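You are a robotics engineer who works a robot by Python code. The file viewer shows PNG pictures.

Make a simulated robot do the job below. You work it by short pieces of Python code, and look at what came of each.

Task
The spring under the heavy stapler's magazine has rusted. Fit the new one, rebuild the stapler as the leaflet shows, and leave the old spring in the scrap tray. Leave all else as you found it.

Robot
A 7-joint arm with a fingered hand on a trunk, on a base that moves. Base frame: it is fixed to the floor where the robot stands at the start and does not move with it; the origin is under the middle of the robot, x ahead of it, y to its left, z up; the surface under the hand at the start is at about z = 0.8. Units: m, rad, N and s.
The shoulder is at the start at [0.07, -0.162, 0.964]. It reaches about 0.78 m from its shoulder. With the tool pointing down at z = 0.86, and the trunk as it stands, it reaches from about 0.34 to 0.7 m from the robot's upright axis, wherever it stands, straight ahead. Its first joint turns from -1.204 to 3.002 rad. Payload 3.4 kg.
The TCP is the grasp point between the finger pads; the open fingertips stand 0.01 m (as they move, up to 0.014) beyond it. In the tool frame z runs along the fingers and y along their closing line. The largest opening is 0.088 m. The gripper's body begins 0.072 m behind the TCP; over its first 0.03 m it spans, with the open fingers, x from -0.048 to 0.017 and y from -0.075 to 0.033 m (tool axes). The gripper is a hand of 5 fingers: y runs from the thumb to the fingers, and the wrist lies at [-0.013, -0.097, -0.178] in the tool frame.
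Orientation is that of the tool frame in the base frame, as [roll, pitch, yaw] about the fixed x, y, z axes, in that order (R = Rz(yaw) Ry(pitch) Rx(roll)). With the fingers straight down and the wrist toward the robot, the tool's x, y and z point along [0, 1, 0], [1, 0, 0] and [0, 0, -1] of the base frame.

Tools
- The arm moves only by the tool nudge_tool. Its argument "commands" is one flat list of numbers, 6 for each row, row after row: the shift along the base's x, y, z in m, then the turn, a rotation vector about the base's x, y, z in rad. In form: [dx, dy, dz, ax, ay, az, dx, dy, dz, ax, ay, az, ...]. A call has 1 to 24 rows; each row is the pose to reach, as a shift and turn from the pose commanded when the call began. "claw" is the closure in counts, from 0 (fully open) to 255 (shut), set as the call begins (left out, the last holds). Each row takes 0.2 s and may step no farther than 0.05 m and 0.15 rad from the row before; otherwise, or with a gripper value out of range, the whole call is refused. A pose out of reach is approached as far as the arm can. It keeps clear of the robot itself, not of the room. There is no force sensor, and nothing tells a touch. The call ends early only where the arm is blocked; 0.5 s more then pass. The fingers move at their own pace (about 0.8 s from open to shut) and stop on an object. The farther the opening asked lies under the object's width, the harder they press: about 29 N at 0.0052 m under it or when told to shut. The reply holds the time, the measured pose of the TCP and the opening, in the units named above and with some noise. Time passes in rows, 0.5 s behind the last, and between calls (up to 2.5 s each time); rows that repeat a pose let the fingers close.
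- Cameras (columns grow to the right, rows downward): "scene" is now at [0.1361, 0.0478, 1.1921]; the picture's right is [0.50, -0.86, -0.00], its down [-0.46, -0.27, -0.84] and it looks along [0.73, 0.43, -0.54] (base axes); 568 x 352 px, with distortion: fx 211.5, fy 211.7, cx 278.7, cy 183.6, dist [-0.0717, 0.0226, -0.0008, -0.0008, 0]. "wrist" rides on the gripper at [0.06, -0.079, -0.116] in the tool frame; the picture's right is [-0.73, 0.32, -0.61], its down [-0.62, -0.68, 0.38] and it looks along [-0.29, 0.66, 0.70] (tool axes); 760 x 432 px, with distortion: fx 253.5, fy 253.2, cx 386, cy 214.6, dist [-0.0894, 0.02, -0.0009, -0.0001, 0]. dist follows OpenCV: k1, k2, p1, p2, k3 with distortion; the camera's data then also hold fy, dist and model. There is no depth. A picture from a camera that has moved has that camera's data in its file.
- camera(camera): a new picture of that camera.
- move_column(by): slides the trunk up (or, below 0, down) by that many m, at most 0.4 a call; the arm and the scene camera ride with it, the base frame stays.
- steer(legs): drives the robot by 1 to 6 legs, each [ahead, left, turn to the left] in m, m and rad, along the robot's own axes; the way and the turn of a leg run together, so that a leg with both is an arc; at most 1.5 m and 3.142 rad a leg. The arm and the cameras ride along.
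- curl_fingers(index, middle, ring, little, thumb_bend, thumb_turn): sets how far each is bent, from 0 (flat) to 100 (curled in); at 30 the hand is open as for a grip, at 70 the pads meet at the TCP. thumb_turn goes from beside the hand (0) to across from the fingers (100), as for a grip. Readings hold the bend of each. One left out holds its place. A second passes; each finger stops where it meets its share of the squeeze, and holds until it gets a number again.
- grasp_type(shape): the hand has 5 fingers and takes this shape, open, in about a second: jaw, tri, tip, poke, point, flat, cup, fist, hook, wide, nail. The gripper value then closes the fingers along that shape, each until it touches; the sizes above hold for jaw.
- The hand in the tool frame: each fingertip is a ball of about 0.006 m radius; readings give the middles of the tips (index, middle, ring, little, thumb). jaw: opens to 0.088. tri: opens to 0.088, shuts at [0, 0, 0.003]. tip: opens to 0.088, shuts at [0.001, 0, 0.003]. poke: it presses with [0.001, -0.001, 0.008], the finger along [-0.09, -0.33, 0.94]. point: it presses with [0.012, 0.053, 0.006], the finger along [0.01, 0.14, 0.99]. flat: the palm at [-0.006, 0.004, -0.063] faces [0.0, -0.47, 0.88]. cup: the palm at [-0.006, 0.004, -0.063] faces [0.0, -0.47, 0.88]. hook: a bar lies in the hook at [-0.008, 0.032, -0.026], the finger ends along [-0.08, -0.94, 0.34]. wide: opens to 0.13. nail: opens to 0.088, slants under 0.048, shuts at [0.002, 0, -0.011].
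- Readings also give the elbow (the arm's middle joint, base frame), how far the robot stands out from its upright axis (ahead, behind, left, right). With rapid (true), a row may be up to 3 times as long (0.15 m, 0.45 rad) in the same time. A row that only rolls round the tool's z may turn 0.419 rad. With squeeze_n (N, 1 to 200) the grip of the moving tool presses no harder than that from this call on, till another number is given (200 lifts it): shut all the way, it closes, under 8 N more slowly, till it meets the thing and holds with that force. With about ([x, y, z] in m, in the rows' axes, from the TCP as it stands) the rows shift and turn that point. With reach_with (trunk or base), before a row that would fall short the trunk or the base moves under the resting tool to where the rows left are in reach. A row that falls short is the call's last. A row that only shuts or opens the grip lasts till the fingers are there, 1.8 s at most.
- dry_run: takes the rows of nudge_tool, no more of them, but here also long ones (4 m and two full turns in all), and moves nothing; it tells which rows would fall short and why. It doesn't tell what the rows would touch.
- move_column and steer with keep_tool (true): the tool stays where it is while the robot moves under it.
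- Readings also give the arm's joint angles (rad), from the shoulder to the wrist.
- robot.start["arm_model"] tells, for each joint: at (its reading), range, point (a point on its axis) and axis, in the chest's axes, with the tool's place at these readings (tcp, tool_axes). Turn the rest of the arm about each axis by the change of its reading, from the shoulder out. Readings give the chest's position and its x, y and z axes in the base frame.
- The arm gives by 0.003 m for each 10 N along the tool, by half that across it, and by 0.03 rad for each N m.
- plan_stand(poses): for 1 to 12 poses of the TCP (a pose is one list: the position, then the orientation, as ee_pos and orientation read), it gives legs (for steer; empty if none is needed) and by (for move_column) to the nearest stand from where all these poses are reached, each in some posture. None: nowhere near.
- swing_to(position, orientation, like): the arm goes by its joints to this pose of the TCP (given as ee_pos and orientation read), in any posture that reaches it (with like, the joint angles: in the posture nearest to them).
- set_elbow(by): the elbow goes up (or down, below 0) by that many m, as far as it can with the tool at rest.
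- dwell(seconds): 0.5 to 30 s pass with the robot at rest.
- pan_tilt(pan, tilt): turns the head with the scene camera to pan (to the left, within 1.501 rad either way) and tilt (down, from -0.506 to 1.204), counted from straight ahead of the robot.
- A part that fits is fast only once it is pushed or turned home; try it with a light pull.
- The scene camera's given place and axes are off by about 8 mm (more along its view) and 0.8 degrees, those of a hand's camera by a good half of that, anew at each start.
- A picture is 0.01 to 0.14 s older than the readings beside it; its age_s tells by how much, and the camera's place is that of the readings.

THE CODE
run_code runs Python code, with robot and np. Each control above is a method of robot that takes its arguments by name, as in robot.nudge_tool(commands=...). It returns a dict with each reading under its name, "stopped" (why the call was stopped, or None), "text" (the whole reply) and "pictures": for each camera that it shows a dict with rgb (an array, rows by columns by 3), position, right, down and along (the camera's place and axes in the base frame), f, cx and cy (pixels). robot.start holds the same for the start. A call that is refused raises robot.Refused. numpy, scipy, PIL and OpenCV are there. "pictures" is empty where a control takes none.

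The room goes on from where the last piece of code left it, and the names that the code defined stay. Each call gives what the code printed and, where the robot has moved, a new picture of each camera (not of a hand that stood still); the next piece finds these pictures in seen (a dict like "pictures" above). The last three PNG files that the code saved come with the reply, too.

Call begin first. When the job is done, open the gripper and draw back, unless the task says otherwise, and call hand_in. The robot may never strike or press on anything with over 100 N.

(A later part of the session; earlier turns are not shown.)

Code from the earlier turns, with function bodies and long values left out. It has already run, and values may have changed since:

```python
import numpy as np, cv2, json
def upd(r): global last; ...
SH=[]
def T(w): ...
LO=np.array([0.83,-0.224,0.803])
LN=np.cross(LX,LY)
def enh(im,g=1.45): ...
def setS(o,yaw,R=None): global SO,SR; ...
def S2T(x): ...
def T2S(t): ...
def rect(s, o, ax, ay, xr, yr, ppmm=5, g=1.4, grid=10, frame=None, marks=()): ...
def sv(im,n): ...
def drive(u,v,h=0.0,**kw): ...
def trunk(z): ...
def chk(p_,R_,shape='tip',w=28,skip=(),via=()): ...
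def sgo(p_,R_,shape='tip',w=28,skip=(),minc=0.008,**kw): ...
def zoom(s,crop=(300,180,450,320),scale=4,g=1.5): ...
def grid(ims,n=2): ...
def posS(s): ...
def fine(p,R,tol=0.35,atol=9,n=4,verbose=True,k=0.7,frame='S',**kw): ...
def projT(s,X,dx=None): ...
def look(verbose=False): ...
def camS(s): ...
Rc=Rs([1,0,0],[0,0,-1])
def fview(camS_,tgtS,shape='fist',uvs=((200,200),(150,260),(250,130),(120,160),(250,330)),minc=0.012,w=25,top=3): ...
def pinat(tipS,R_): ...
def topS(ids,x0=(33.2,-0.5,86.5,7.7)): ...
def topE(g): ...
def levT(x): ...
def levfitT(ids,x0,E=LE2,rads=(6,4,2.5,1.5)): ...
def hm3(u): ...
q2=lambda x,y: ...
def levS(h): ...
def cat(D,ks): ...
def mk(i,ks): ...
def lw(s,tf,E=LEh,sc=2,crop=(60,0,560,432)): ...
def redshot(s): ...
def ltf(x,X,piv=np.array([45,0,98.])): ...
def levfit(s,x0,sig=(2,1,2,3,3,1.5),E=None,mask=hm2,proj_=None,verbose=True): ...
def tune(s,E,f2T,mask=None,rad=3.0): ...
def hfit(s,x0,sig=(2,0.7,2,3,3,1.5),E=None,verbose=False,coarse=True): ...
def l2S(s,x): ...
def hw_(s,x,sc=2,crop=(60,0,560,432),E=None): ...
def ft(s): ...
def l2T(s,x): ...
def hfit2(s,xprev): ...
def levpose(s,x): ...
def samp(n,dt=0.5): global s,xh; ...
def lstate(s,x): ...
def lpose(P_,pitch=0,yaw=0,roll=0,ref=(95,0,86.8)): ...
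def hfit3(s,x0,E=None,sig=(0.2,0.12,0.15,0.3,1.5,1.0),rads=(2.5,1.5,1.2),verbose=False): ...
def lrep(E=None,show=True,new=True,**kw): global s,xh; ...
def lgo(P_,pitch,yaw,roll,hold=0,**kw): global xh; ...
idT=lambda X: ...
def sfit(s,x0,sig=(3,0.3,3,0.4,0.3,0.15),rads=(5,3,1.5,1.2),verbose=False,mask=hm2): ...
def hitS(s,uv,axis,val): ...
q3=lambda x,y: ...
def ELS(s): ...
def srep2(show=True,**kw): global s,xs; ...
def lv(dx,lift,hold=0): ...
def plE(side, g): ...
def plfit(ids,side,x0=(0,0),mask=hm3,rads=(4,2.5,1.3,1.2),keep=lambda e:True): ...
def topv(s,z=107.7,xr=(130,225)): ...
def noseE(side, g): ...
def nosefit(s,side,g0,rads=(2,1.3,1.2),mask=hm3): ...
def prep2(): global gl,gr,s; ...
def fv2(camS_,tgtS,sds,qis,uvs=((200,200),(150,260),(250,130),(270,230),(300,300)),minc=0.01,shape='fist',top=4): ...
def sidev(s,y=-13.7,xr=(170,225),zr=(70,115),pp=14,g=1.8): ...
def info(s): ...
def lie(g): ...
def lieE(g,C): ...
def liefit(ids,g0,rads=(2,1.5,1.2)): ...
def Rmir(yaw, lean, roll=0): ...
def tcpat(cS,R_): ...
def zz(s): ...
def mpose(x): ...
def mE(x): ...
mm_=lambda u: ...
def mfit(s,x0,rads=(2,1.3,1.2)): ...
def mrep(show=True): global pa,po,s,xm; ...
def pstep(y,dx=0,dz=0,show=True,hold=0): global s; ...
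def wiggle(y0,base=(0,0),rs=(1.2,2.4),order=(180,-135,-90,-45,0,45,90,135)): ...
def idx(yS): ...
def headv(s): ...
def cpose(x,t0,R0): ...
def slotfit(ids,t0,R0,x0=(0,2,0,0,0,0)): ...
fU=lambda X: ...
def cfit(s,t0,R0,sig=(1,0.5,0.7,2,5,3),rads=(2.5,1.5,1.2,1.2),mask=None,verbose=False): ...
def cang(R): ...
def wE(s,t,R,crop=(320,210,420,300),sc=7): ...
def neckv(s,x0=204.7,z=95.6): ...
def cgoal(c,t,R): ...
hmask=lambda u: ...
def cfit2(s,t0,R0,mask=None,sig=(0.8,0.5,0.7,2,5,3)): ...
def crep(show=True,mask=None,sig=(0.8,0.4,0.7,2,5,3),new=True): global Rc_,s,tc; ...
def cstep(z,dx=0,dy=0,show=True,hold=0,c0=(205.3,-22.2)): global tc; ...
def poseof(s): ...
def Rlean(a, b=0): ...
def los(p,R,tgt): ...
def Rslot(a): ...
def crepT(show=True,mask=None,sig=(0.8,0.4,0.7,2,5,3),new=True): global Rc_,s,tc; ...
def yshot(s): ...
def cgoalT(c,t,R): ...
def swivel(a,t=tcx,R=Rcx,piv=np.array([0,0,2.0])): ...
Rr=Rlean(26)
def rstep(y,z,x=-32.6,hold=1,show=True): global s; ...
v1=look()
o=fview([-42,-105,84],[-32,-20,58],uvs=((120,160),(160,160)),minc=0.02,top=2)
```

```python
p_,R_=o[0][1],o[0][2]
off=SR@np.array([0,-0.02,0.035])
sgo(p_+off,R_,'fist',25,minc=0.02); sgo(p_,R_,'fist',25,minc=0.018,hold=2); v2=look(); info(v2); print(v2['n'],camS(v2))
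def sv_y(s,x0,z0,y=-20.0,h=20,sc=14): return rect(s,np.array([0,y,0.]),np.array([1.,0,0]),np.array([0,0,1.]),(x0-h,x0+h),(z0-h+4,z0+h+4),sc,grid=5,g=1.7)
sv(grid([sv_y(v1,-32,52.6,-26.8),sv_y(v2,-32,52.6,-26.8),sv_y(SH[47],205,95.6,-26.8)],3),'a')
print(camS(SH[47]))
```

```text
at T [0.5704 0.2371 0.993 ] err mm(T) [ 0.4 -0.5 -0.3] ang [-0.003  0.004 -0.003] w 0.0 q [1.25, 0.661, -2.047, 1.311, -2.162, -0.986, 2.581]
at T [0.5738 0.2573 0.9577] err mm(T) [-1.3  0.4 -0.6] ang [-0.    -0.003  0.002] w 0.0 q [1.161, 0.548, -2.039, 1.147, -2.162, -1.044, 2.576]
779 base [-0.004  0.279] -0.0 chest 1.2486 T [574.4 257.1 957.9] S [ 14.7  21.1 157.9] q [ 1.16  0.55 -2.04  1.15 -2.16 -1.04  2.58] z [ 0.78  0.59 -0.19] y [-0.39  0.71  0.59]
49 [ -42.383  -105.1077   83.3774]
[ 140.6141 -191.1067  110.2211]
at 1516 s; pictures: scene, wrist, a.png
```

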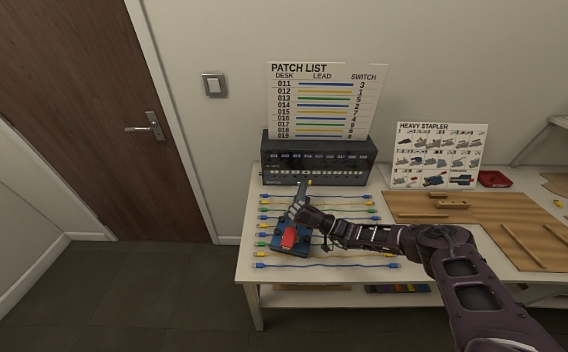

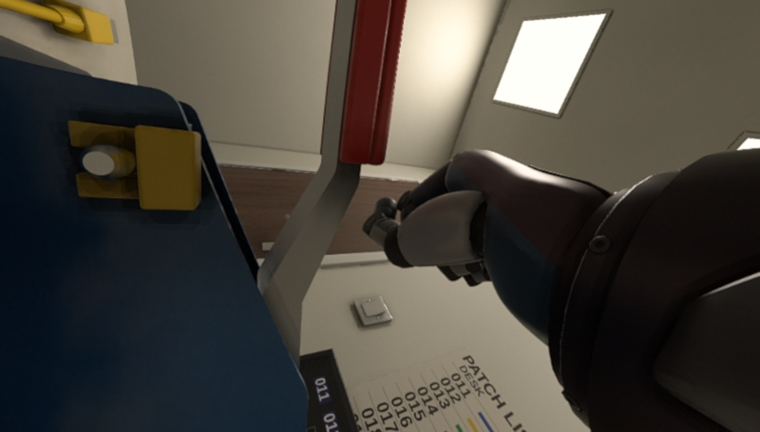

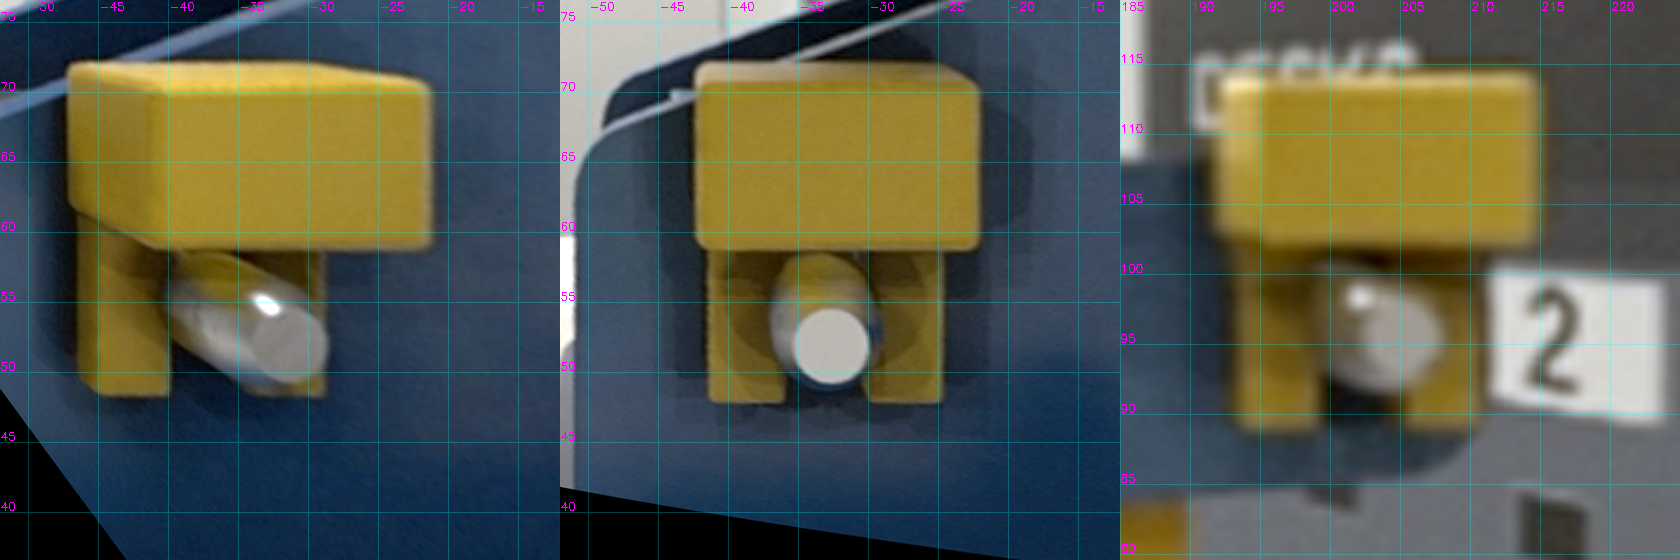

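```python
sgo(p_+SR@np.array([0,-0.03,0.06]),R_,'fist',25,minc=0.018)
c=np.array([0.91,-0.435,0.935]); out=[]
for i,s_ in enumerate(SH[:64]):
    if s_['rgb'].shape[1]!=760: continue
    cam=T(s_['position']); d=np.linalg.norm(cam-c); a=T(np.array(s_['along']))@((c-cam)/d)
    if a>0.5 and d<0.45: out.append((i,round(d,2),round(a,2)))
print(out)
import os; print([f for f in os.listdir('.') if f.endswith('.png')])
```

```text
at T [0.5675 0.2293 1.0174] err mm(T) [ 0.   1.3 -0.9] ang [-0.002 -0.004 -0.002] w 0.0 q [1.302, 0.721, -2.047, 1.395, -2.168, -0.953, 2.587]
[(4, np.float64(0.24), np.float64(0.99)), (5, np.float64(0.2), np.float64(1.0)), (6, np.float64(0.17), np.float64(0.93)), (7, np.float64(0.17), np.float64(0.78)), (8, np.float64(0.17), np.float64(0.76)), (9, np.float64(0.18), np.float64(0.72)), (13, np.float64(0.19), np.float64(0.84)), (14, np.float64(0.23), np.float64(0.98)), (15, np.float64(0.22), np.float64(0.98)), (58, np.float64(0.31), np.float64(0.81)), (59, np.float64(0.29), np.float64(0.96)), (60, np.float64(0.35), np.float64(0.9)), (62, np.float64(0.39), np.float64(0.59))]
['a.png', 'c.png', 'b.png']
at 1517 s; pictures: scene, wrist
```

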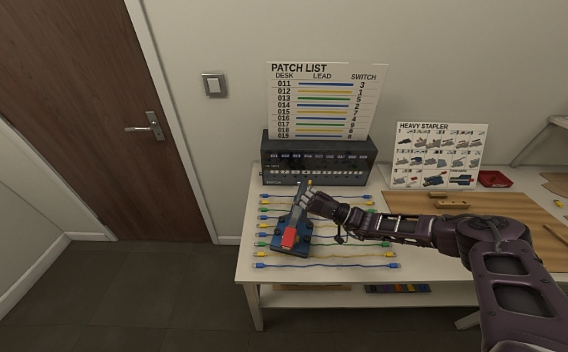

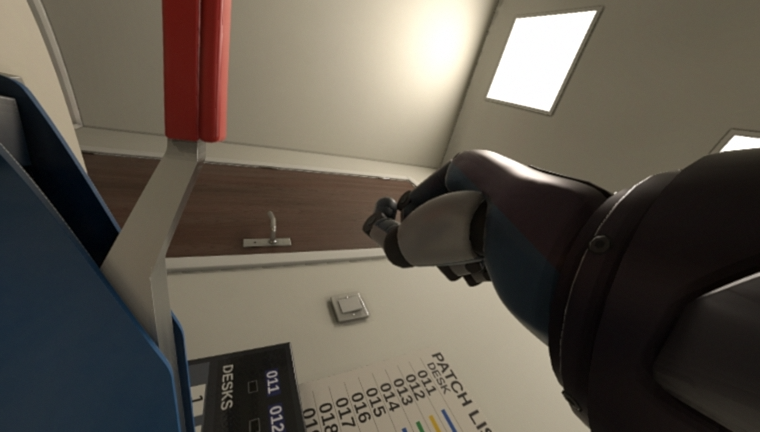

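```python
up_=np.array([LN[2],0,-LN[0]]); print(up_)
def leafimg(s,sc=3.6):
    a=np.arange(0,426,1/sc); b=np.arange(305,0,-1/sc)
    A,B=np.meshgrid(a,b); X=LO*1000+A[...,None]*np.array([0,-1,0])+B[...,None]*up_
    uv=projT(s,X.reshape(-1,3)).reshape(A.shape+(2,)).astype(np.float32)
    return cv2.remap(enh(s['rgb'],1.3),uv[...,0],uv[...,1],cv2.INTER_CUBIC)
sv(leafimg(SH[5]),'a'); sv(leafimg(SH[6]),'b'); sv(leafimg(SH[14]),'c')
```

```text
[0.5237 0.     0.8519]
at 1517 s; pictures: a.png, b.png, c.png
```

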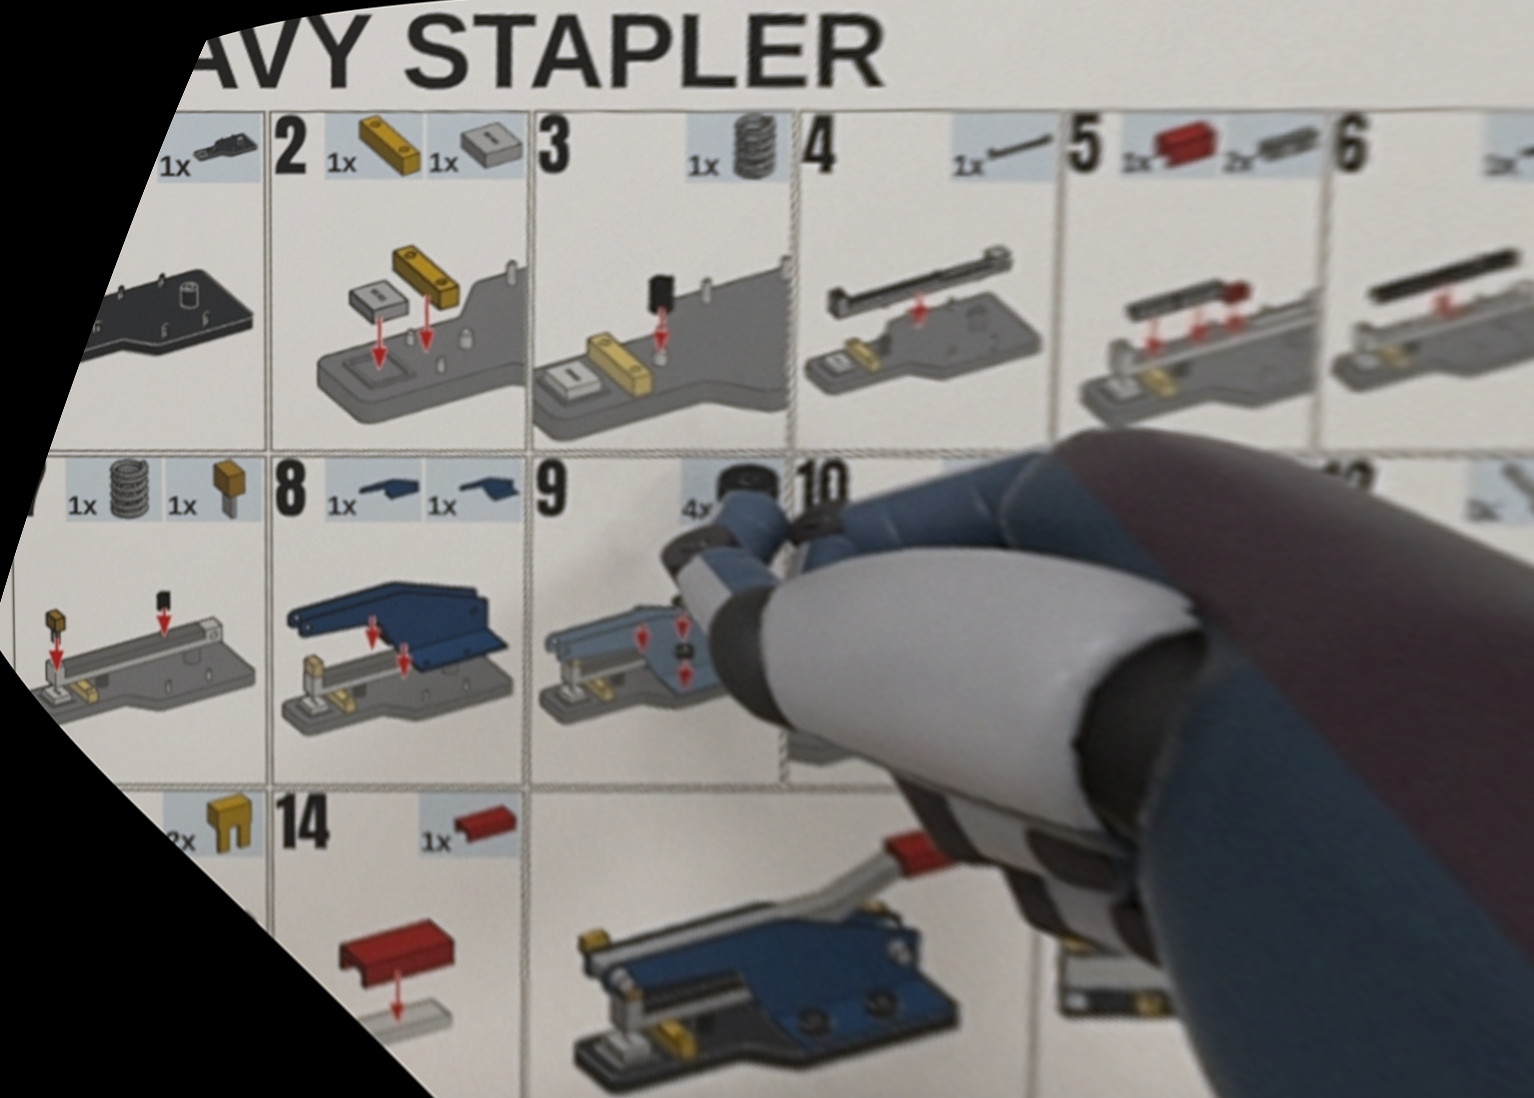

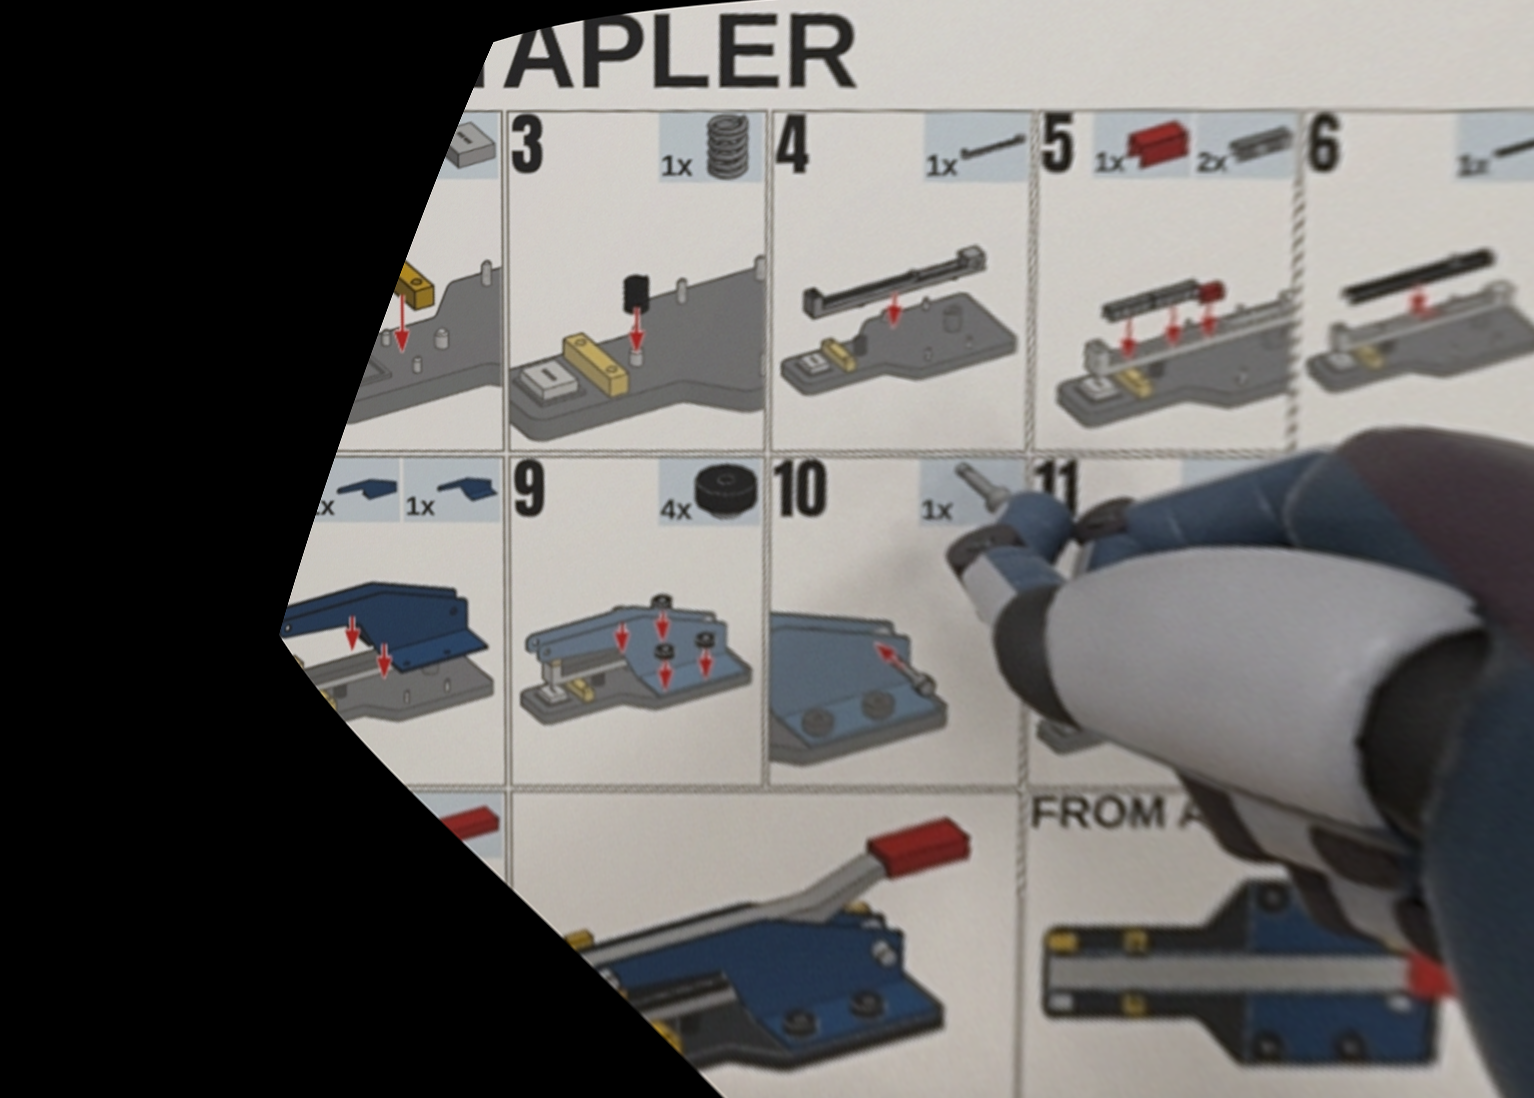

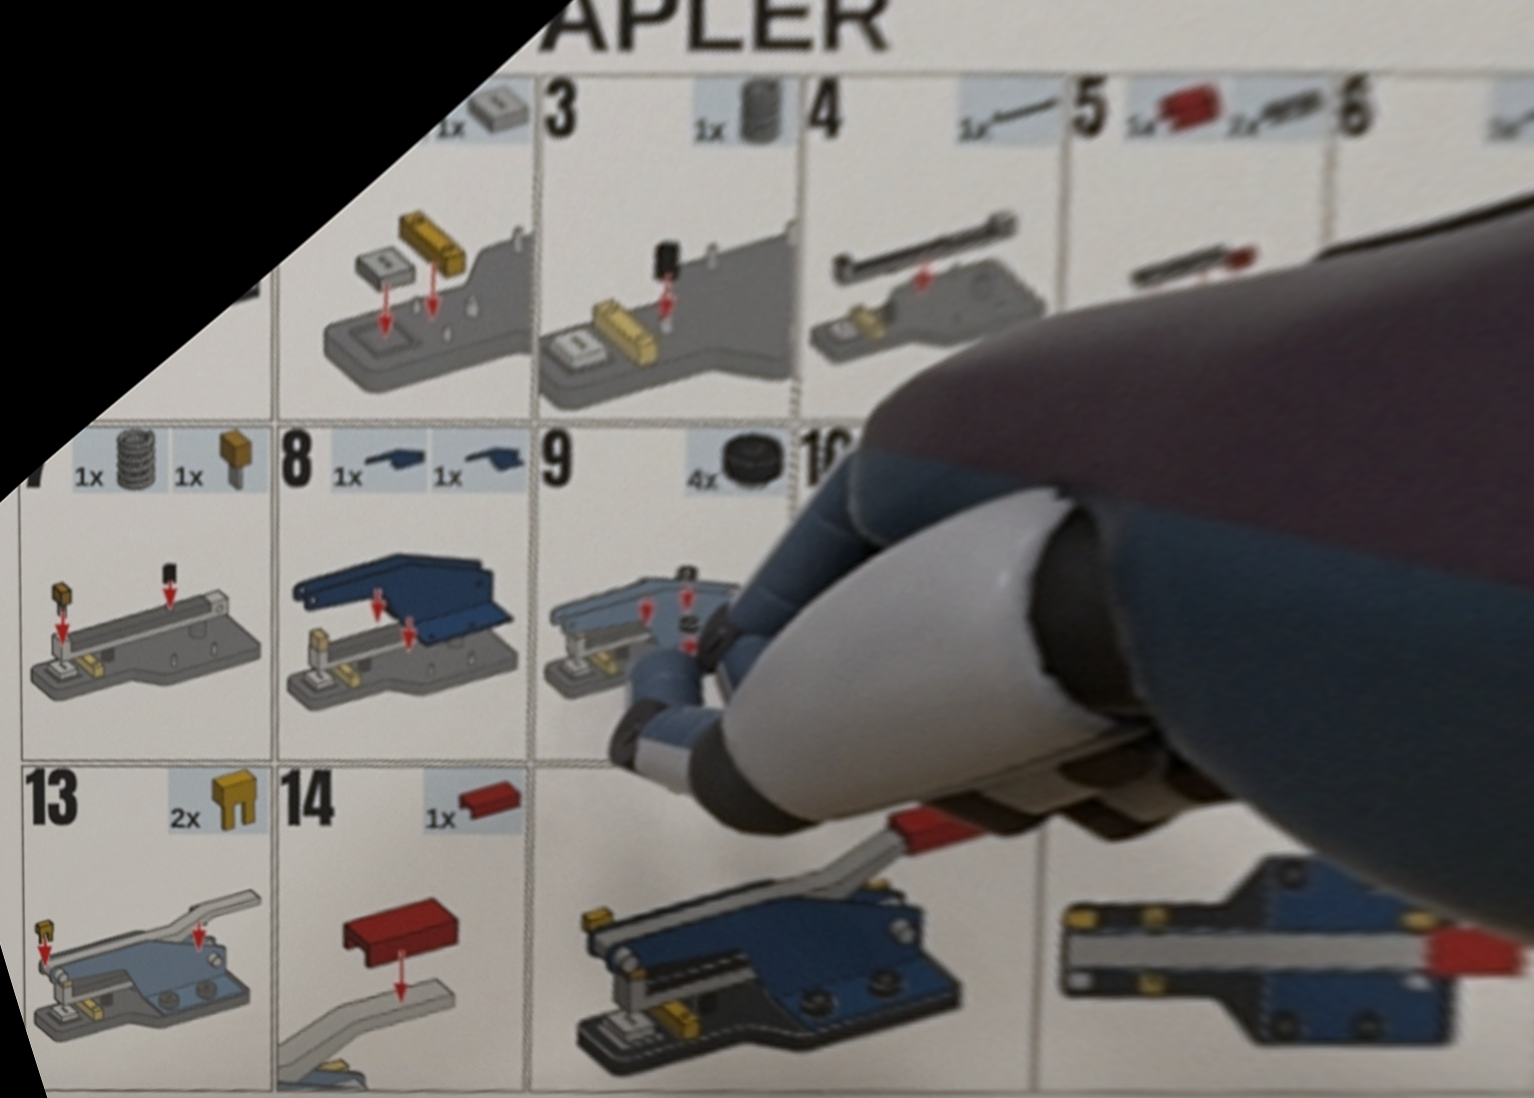

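```python
idx=[i for i in range(16,48) if SH[i]['rgb'].shape[1]==760]
def lab(i):
    im=cv2.resize(enh(SH[i]['rgb'],1.3),(380,216),interpolation=cv2.INTER_AREA); cv2.putText(im,str(i),(5,20),0,0.7,(255,0,255),2); return im
sv(grid([lab(i) for i in idx],5),'a')
for i in idx[:-8]: info(SH[i])
```

```text
17 base [0.081 0.162] -0.0 chest 1.1906 T [ 617.4   62.5 1102.1] S [ 105.9 -156.   302.1] q [ 2.16  0.7  -2.1   2.13  0.86 -1.14  1.68] z [ 0.3   0.   -0.95] y [ 0.95 -0.01  0.3 ]
18 base [0.081 0.162] -0.0 chest 1.1921 T [606.5  47.3 907.8] S [  99.3 -173.5  107.8] q [ 1.66  0.76 -2.05  1.75  1.3  -0.82  1.88] z [-0.15  0.55 -0.82] y [ 0.77 -0.46 -0.45]
19 base [0.081 0.162] -0.0 chest 1.1901 T [ 653.6  136.5 1028.3] S [122.1 -75.3 228.3] q [ 2.    0.34 -2.13  1.78  1.02 -1.06  1.46] z [ 0.15 -0.17 -0.97] y [0.98 0.17 0.12]
20 base [0.081 0.162] -0.0 chest 1.1902 T [570.9  64.6 982.7] S [  60.5 -165.9  182.7] q [ 1.95  0.75 -2.17  2.12  0.95 -0.89  1.37] z [-0. -0. -1.] y [ 0.96  0.27 -0.  ]
21 base [0.081 0.162] -0.0 chest 1.192 T [ 602.5  250.9 1074. ] S [ 43.4  22.3 274. ] q [ 2.12 -0.   -2.08  1.83  0.99 -1.17  1.06] z [ 0.48 -0.44 -0.76] y [0.71 0.71 0.04]
22 base [0.081 0.162] -0.0 chest 1.1892 T [ 680.2   88.  1007.6] S [ 160.1 -115.4  207.6] q [ 1.81  0.18 -2.09  0.88  1.88 -1.4   1.08] z [-0.47  0.13 -0.87] y [ 0.77 -0.43 -0.48]
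23 base [0.081 0.162] -0.0 chest 1.1897 T [ 725.6  102.4 1054.7] S [200.4 -89.8 254.7] q [ 1.9   0.08 -2.13  0.91  1.65 -1.24  0.67] z [-0.2  -0.32 -0.93] y [ 0.98  0.   -0.21]
24 base [0.081 0.162] -0.0 chest 1.1912 T [ 633.7   22.5 1095.4] S [ 132.  -190.6  295.4] q [ 2.06  0.85 -2.15  2.22  0.41 -1.16  1.77] z [ 0.52 -0.02 -0.85] y [0.85 0.03 0.52]
25 base [0.081 0.162] -0.0 chest 1.1896 T [ 689.9   65.7 1007.1] S [ 175.2 -134.4  207.1] q [ 1.92  0.68 -2.28  1.81  0.27 -0.44  1.15] z [ 0.55 -0.08 -0.83] y [0.55 0.78 0.29]
26 base [0.081 0.162] -0.0 chest 1.1938 T [605.3  -7.8 952. ] S [ 112.3 -227.1  152. ] q [ 1.61  0.99 -2.07  2.17  0.14 -1.02  1.65] z [ 0.39 -0.02 -0.92] y [0.91 0.14 0.38]
27 base [0.081 0.162] -0.0 chest 1.1923 T [ 657.5   59.9 1037.1] S [ 145.4 -148.3  237.1] q [ 1.86  0.6  -2.19  2.09  0.17 -1.26  1.14] z [ 0.67 -0.44 -0.6 ] y [0.7  0.65 0.3 ]
28 base [0.081 0.162] -0.0 chest 1.1856 T [ 610.2  -29.1 1013.3] S [ 122.4 -246.4  213.3] q [ 1.73  1.13 -2.06  2.26  0.09 -1.    1.78] z [ 0.52  0.08 -0.85] y [ 0.86 -0.    0.52]
29 base [0.081 0.162] -0.0 chest 1.1806 T [568.3 -29.6 906.2] S [  82.  -257.6  106.2] q [ 1.41  1.09 -2.    2.24  0.08 -1.18  2.41] z [ 0.41  0.32 -0.85] y [ 0.82 -0.55  0.19]
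30 base [0.081 0.162] -0.0 chest 1.1806 T [584.9  20.8 913.2] S [  85.2 -204.6  113.2] q [ 1.38  1.1  -1.94  2.11  0.02 -0.69  2.42] z [ 0.29  0.6  -0.75] y [ 0.94 -0.31  0.11]
31 base [0.081 0.162] -0.0 chest 1.1854 T [592.5 -57.2 995.6] S [ 112.5 -278.2  195.6] q [ 1.93  1.15 -2.15  2.15  0.71 -0.87  1.53] z [ 0.19  0.15 -0.97] y [ 0.98 -0.1   0.18]
32 base [0.081 0.162] -0.0 chest 1.1822 T [661.7 -68.4 941.6] S [ 182.2 -271.3  141.6] q [ 1.67  0.93 -2.    1.39  1.91 -0.66  0.52] z [-0.17  0.46 -0.87] y [ 0.98 -0.03 -0.2 ]
33 base [0.081 0.162] -0.0 chest 1.178 T [ 738.5  -99.1 1046.7] S [ 264.4 -281.4  246.7] q [ 1.82  0.88 -1.92  1.3   1.74 -0.6  -0.22] z [ 0.27 -0.06 -0.96] y [0.83 0.53 0.2 ]
34 base [0.081 0.162] -0.0 chest 1.1874 T [ 677.6  -60.5 1059.7] S [ 195.6 -259.6  259.7] q [ 1.49  1.03 -1.51  1.28  2.43 -0.78 -0.39] z [ 0.01  0.62 -0.78] y [0.9  0.34 0.28]
35 base [0.081 0.162] -0.0 chest 1.1874 T [ 757.5  -88.8 1022.7] S [ 280.1 -266.5  222.7] q [ 1.44  0.83 -1.43  1.01  2.15 -0.71 -1.  ] z [ 0.35  0.16 -0.92] y [0.64 0.68 0.36]
36 base [0.081 0.162] -0.0 chest 1.188 T [ 767.   -28.3 1075.8] S [ 273.8 -205.6  275.8] q [ 1.36  0.76 -1.17  1.03  2.22 -0.87 -1.89] z [ 0.73  0.21 -0.65] y [-0.06  0.97  0.25]
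37 base [0.081 0.162] -0.0 chest 1.1869 T [ 755.1  -79.  1042.5] S [ 275.3 -257.6  242.5] q [ 1.33  0.88 -1.31  1.05  2.44 -0.63 -1.09] z [ 0.41  0.4  -0.82] y [0.64 0.51 0.57]
38 base [0.081 0.162] -0.0 chest 1.184 T [730.8   5.7 973. ] S [ 230.2 -182.   173. ] q [ 1.4   0.73 -1.49  1.13  2.13 -0.77 -1.4 ] z [ 0.43  0.09 -0.9 ] y [0.18 0.97 0.19]
39 base [0.081 0.162] -0.0 chest 1.184 T [ 737.3  -25.7 1016.4] S [ 244.5 -210.7  216.4] q [ 1.45  0.96 -1.66  1.56  1.31 -0.14 -0.76] z [ 0.81 -0.05 -0.58] y [0.24 0.94 0.25]
at 1517 s; pictures: a.png
```

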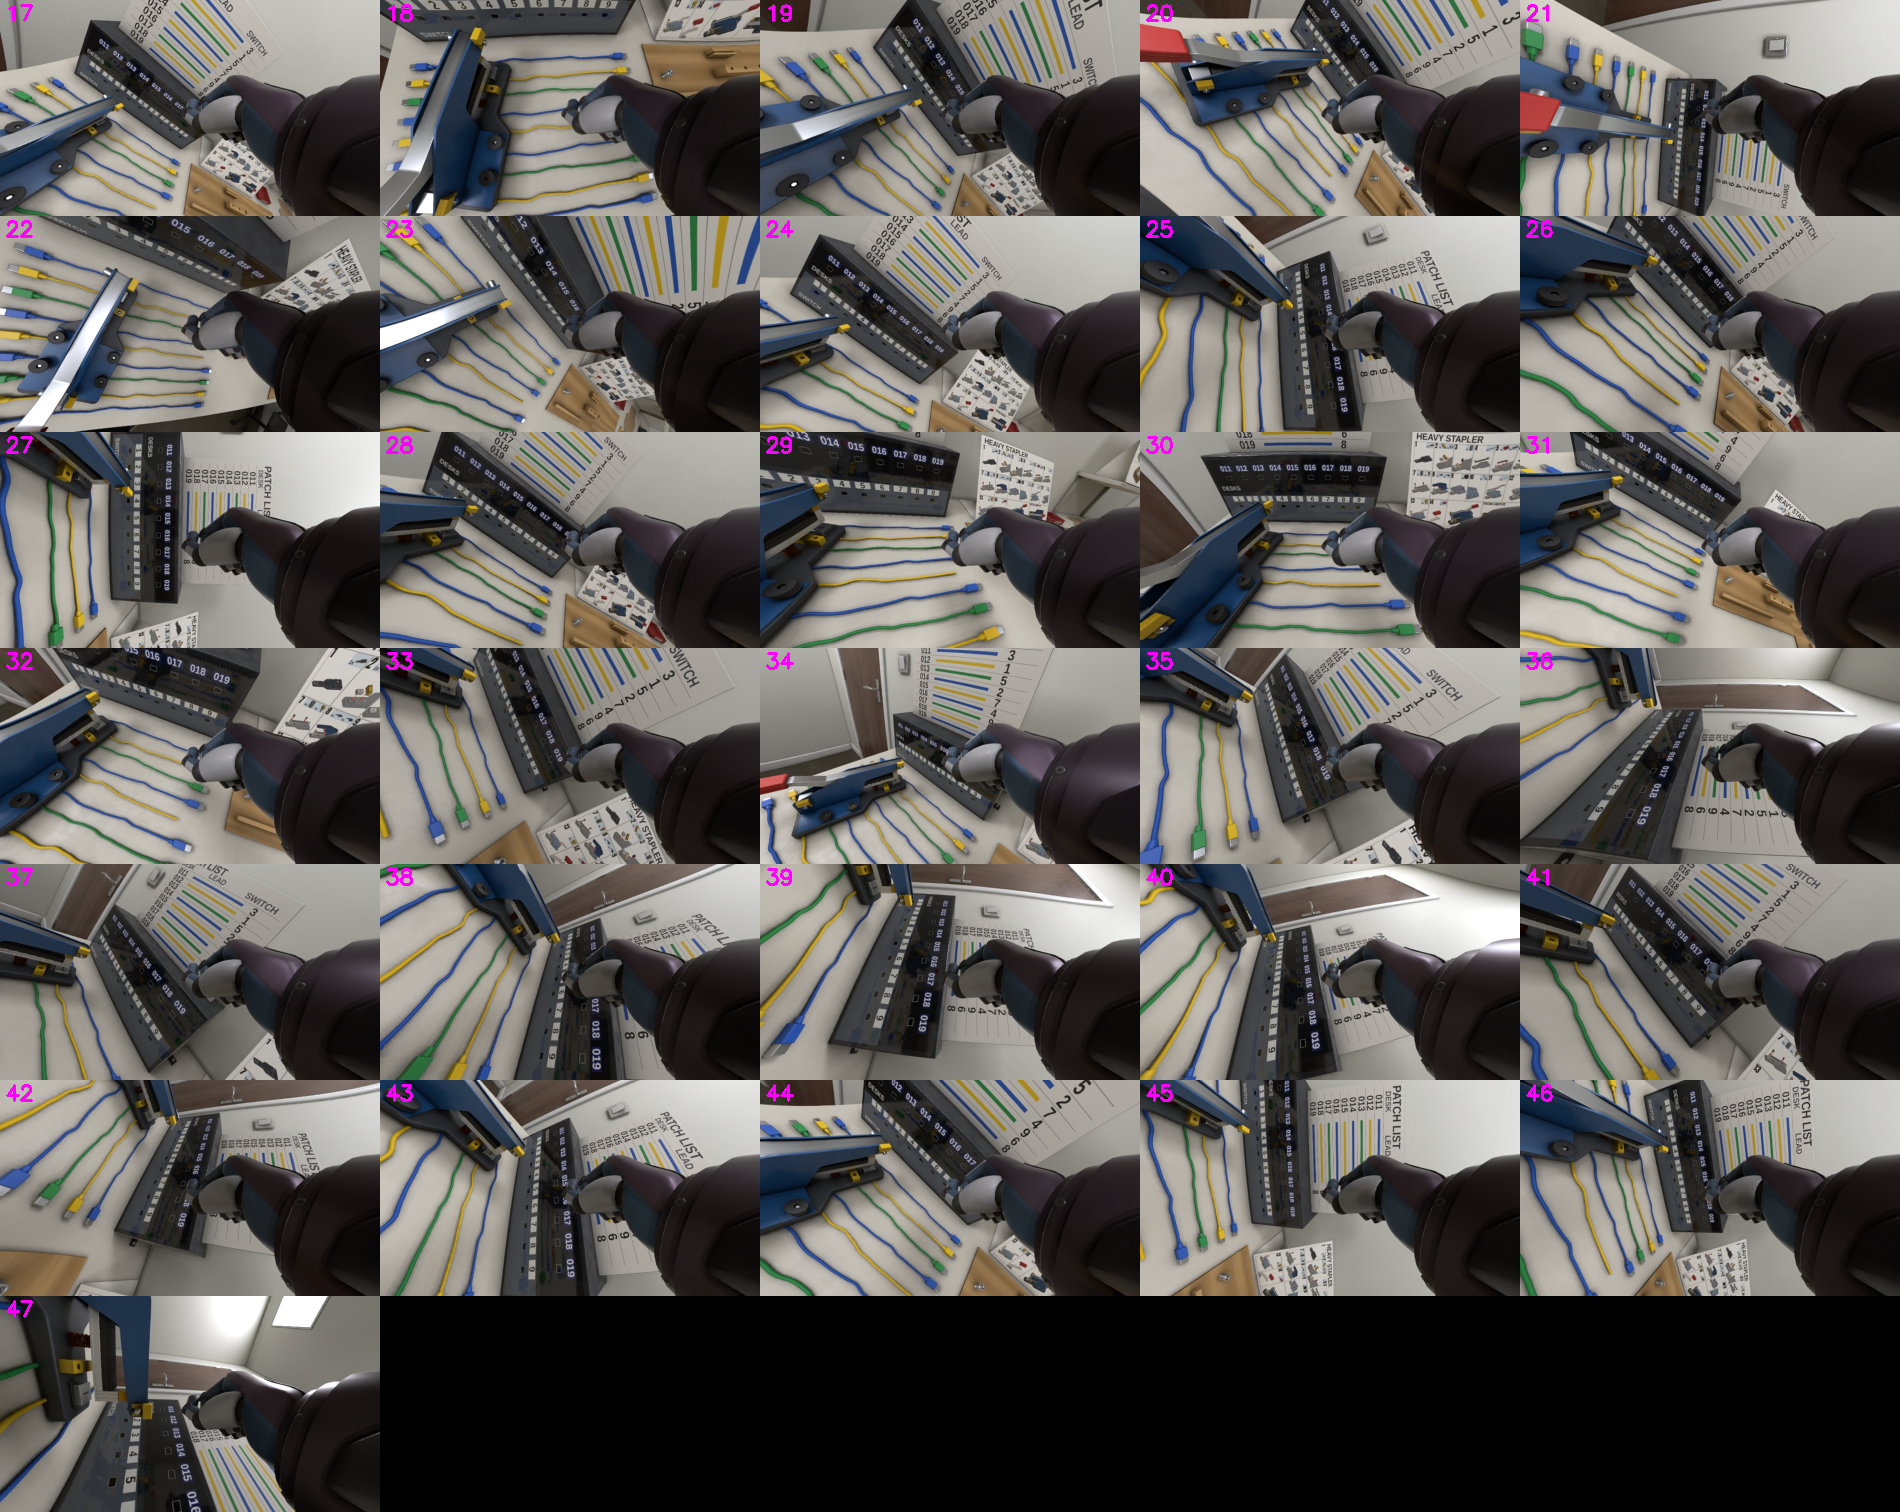

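```python
sgo(S2T([20,-90,230]),Rr,'fist',25,minc=0.02)
sgo(S2T([0,-60,300]),Rc,'fist',25,minc=0.02)
drive(0.081,0.162,0); trunk(1.19)
res={}
for i in (20,21):
    p_,R_=poseof(SH[i]); sgo(p_,R_,'fist',25,minc=0.02); res[i]=fine(p_,R_,tol=0.7,n=2)
sv(grid([zoom(SH[20],(0,20,420,270),2),zoom(res[20],(0,20,420,270),2),zoom(SH[21],(0,100,420,350),2),zoom(res[21],(0,100,420,350),2)]),'a')
```

```text
at T [0.5493 0.1479 1.0309] err mm(T) [-1.8 -0.4  0.9] ang [-0.001 -0.002 -0.001] w 0.0 q [1.801, 0.881, -2.093, 1.948, 0.801, -0.752, 1.904]
at T [0.5375 0.1833 1.1021] err mm(T) [-1.9  0.9  2.1] ang [ 0.005  0.001 -0.005] w 0.0 q [2.058, 0.543, -2.103, 1.894, 1.211, -1.204, 1.696]
base [ 0.083  0.163 -0.003] stopped None tcp [0.6247 0.0632 1.1002]
chest 1.1916 tcp [0.6235 0.0635 1.0443] None
at T [0.5693 0.0637 0.9831] err mm(T) [-1.6 -0.9  0.4] ang [ 0.002 -0.004 -0.001] w 0.0 q [1.957, 0.744, -2.171, 2.131, 0.935, -0.902, 1.393]
 fine 780 n 108 errS [-0.66 -1.11  1.14] [ 2.6 -1.9 -3.7]
 fine 781 n 105 errS [ 0.   -0.   -0.28] [ 2.1 -1.7 -4.8]
at T [0.602  0.2541 1.074 ] err mm(T) [-0.5  3.2 -0. ] ang [ 0.    -0.001  0.001] w 0.0 q [2.1, -0.007, -2.049, 1.819, 0.986, -1.194, 1.047]
 fine 782 n 91 errS [ 0.25  1.62 -0.25] [ 0.3 -1.1  1.3]
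 fine 783 n 88 errS [0.41 0.26 0.36] [ 0.8 -1.3  0.9]
at 1532 s; pictures: scene, wrist, a.png
```

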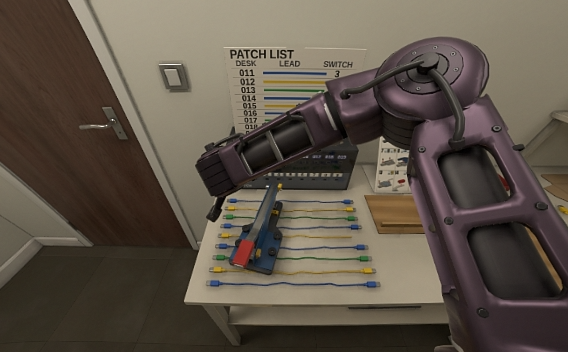

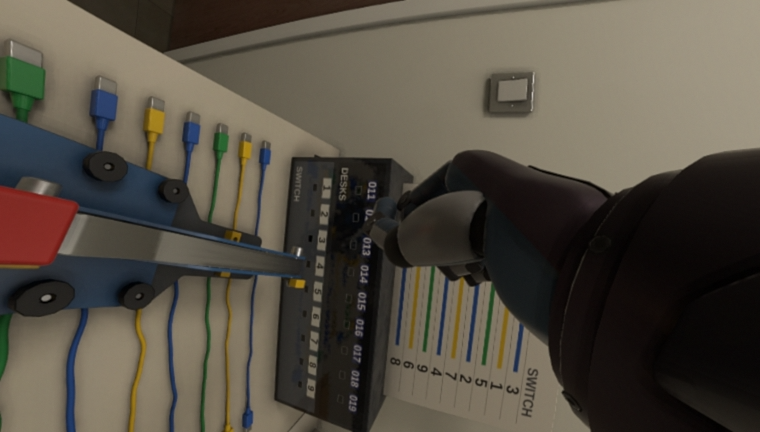

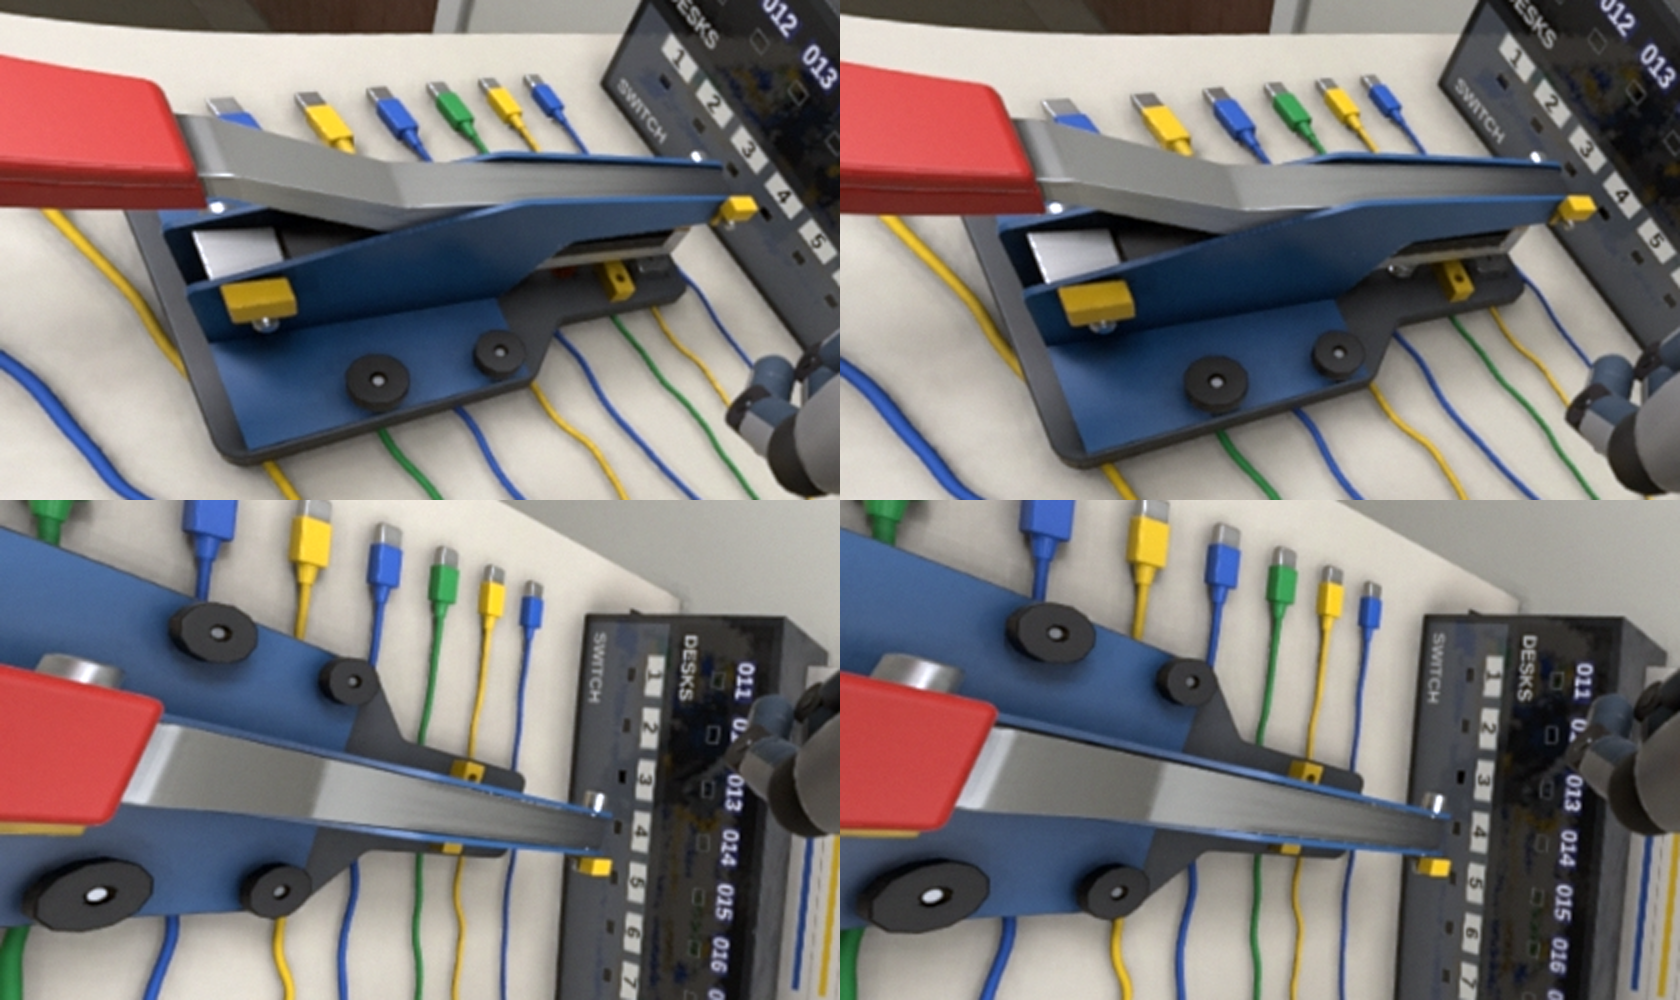

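```python
p_,R_=poseof(SH[47])
sgo(S2T([130,-120,260]),poseof(SH[46])[1],'fist',25,minc=0.02)
print(chk(p_+SR@np.array([-0.03,-0.02,0.05]),R_,'fist',25))
sgo(p_+SR@np.array([-0.03,-0.02,0.05]),R_,'fist',25,minc=0.015)
print(chk(p_,R_,'fist',25))
sgo(p_,R_,'fist',25,minc=0.012,hold=2); s=look(); res[47]=s; print(posS(s),posS(SH[47]))
def sideS(s): return rect(s,np.array([0,-10.,0.]),np.array([1.,0,0]),np.array([0,0,1.]),(85,235),(5,125),6,grid=10,g=1.7)
sv(grid([sideS(SH[47]),sideS(s)]),'a')
```

```text
at T [0.6486 0.0915 1.0609] err mm(T) [-1.3  0.3  0.9] ang [-0.002  0.002  0.   ] w 0.0 q [2.075, 0.431, -2.194, 1.991, 0.738, -1.145, 1.21]
((np.float64(0.10247201459723848), 'fclip'), np.float64(0.31634020379856853), array([ 0.7581,  0.5344, -0.6715,  1.3581, -0.9115,  0.6924,  0.883 ]))
at T [0.7034 0.1209 1.0096] err mm(T) [-1.8 -0.2 -0.2] ang [0.004 0.003 0.003] w 0.0 q [0.761, 0.543, -0.688, 1.372, -0.901, 0.681, 0.887]
((np.float64(0.0443548407990606), 'fclip'), np.float64(0.5744224499357621), array([ 0.7996,  0.3618, -0.6353,  0.9999, -0.8625,  0.8393,  0.6396]))
at T [0.7386 0.1338 0.9585] err mm(T) [-0.7  1.  -1.3] ang [0.004 0.003 0.003] w 0.0 q [0.799, 0.36, -0.642, 1.002, -0.859, 0.834, 0.641]
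[205.3762 -55.5993 158.6354] [205.861  -56.9148 159.8462]
at 1537 s; pictures: scene, wrist, a.png
```

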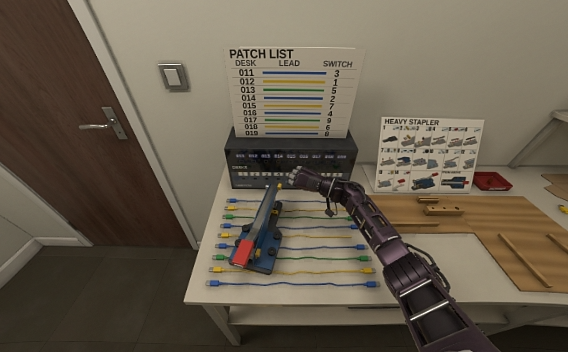

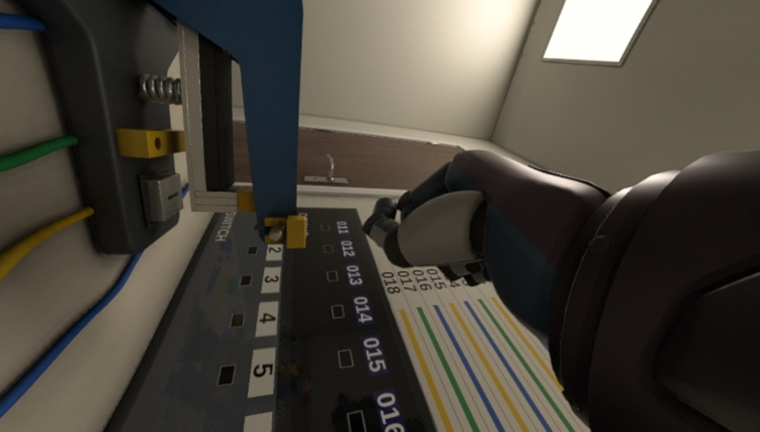

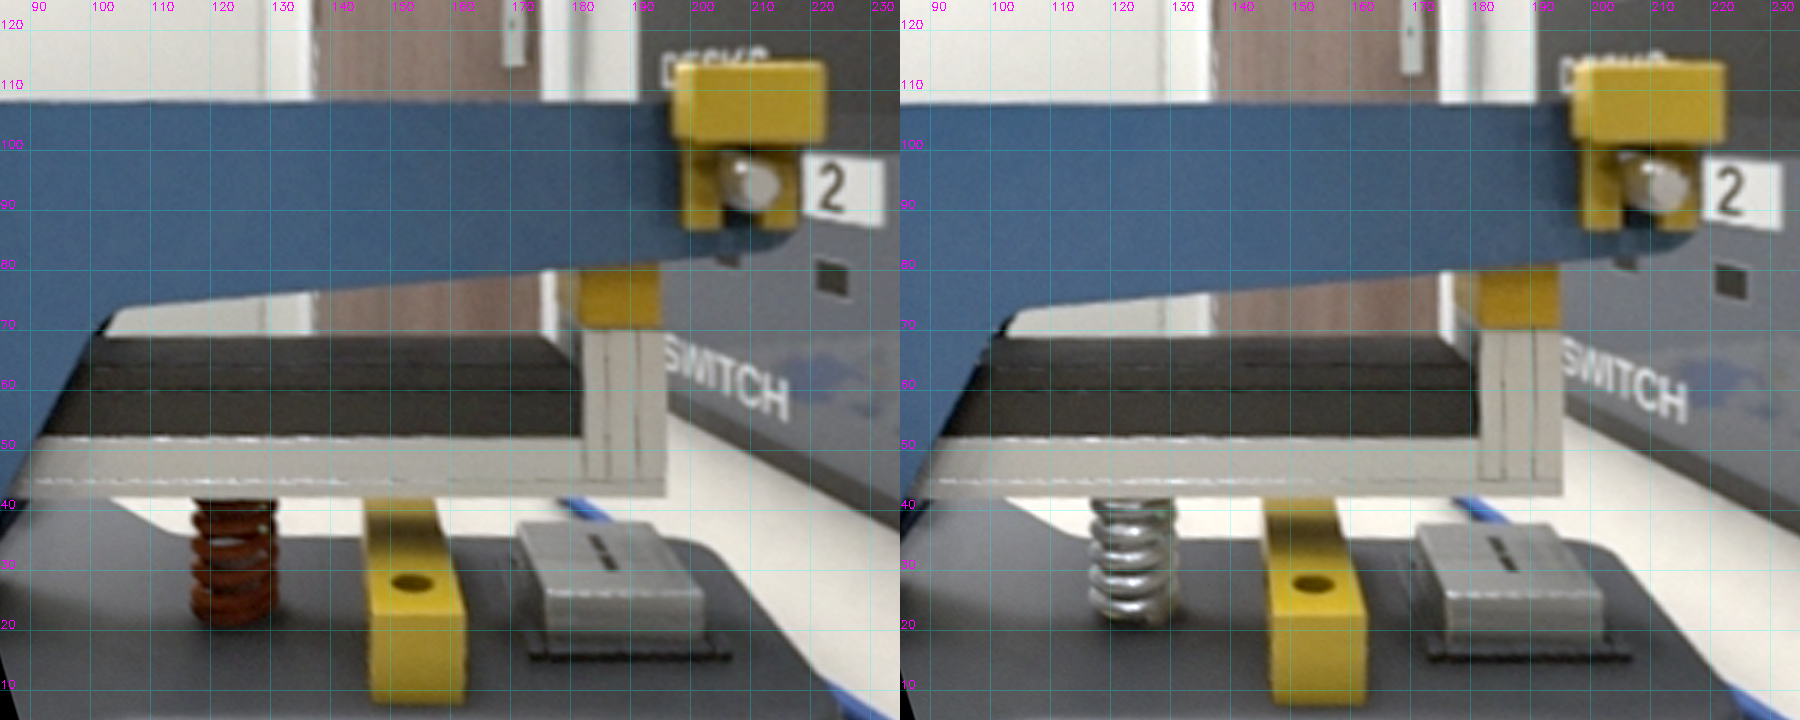

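```python
sgo(p_+SR@np.array([-0.05,-0.04,0.08]),R_,'fist',25,minc=0.015)
sgo([0.56,0.0,1.06],poseof(SH[17])[1],'fist',25,minc=0.03)
drive(0.08,-0.55,0)
o=fview(T2S(np.array([0.78,-0.77,1.02])),T2S(np.array([0.89,-0.777,0.81])),uvs=((200,200),(250,250)),minc=0.04,top=2)
```

```text
at T [0.6807 0.1066 1.039 ] err mm(T) [-0.  -0.3 -0.8] ang [0.002 0.004 0.001] w 0.0 q [0.747, 0.653, -0.679, 1.553, -0.946, 0.623, 1.035]
at T [ 0.5598 -0.0009  1.0598] err mm(T) [-0.2 -0.9 -0.2] ang [-0.001  0.004 -0.004] w 0.0 q [1.871, 1.045, -1.871, 2.41, 0.682, -1.309, 1.553]
base [ 0.078 -0.543  0.   ] stopped None tcp [ 0.5555 -0.7069  1.0592]
[ 475.8438 -919.4003  220.    ] [ 510. -968.   75.] [ 1.38  0.35 -1.92  0.45  1.34 -0.78  1.81] 0.65 (250, 250) (np.float64(0.06229437057206194), 'trayF') 0.16
[ 475.8438 -919.4003  220.    ] [ 497. -958.   69.] [ 1.4   0.36 -1.95  0.57  1.32 -0.87  2.15] 0.9 (250, 250) (np.float64(0.062449584376912635), 'trayF') 0.15
at 1547 s; pictures: scene, wrist
```

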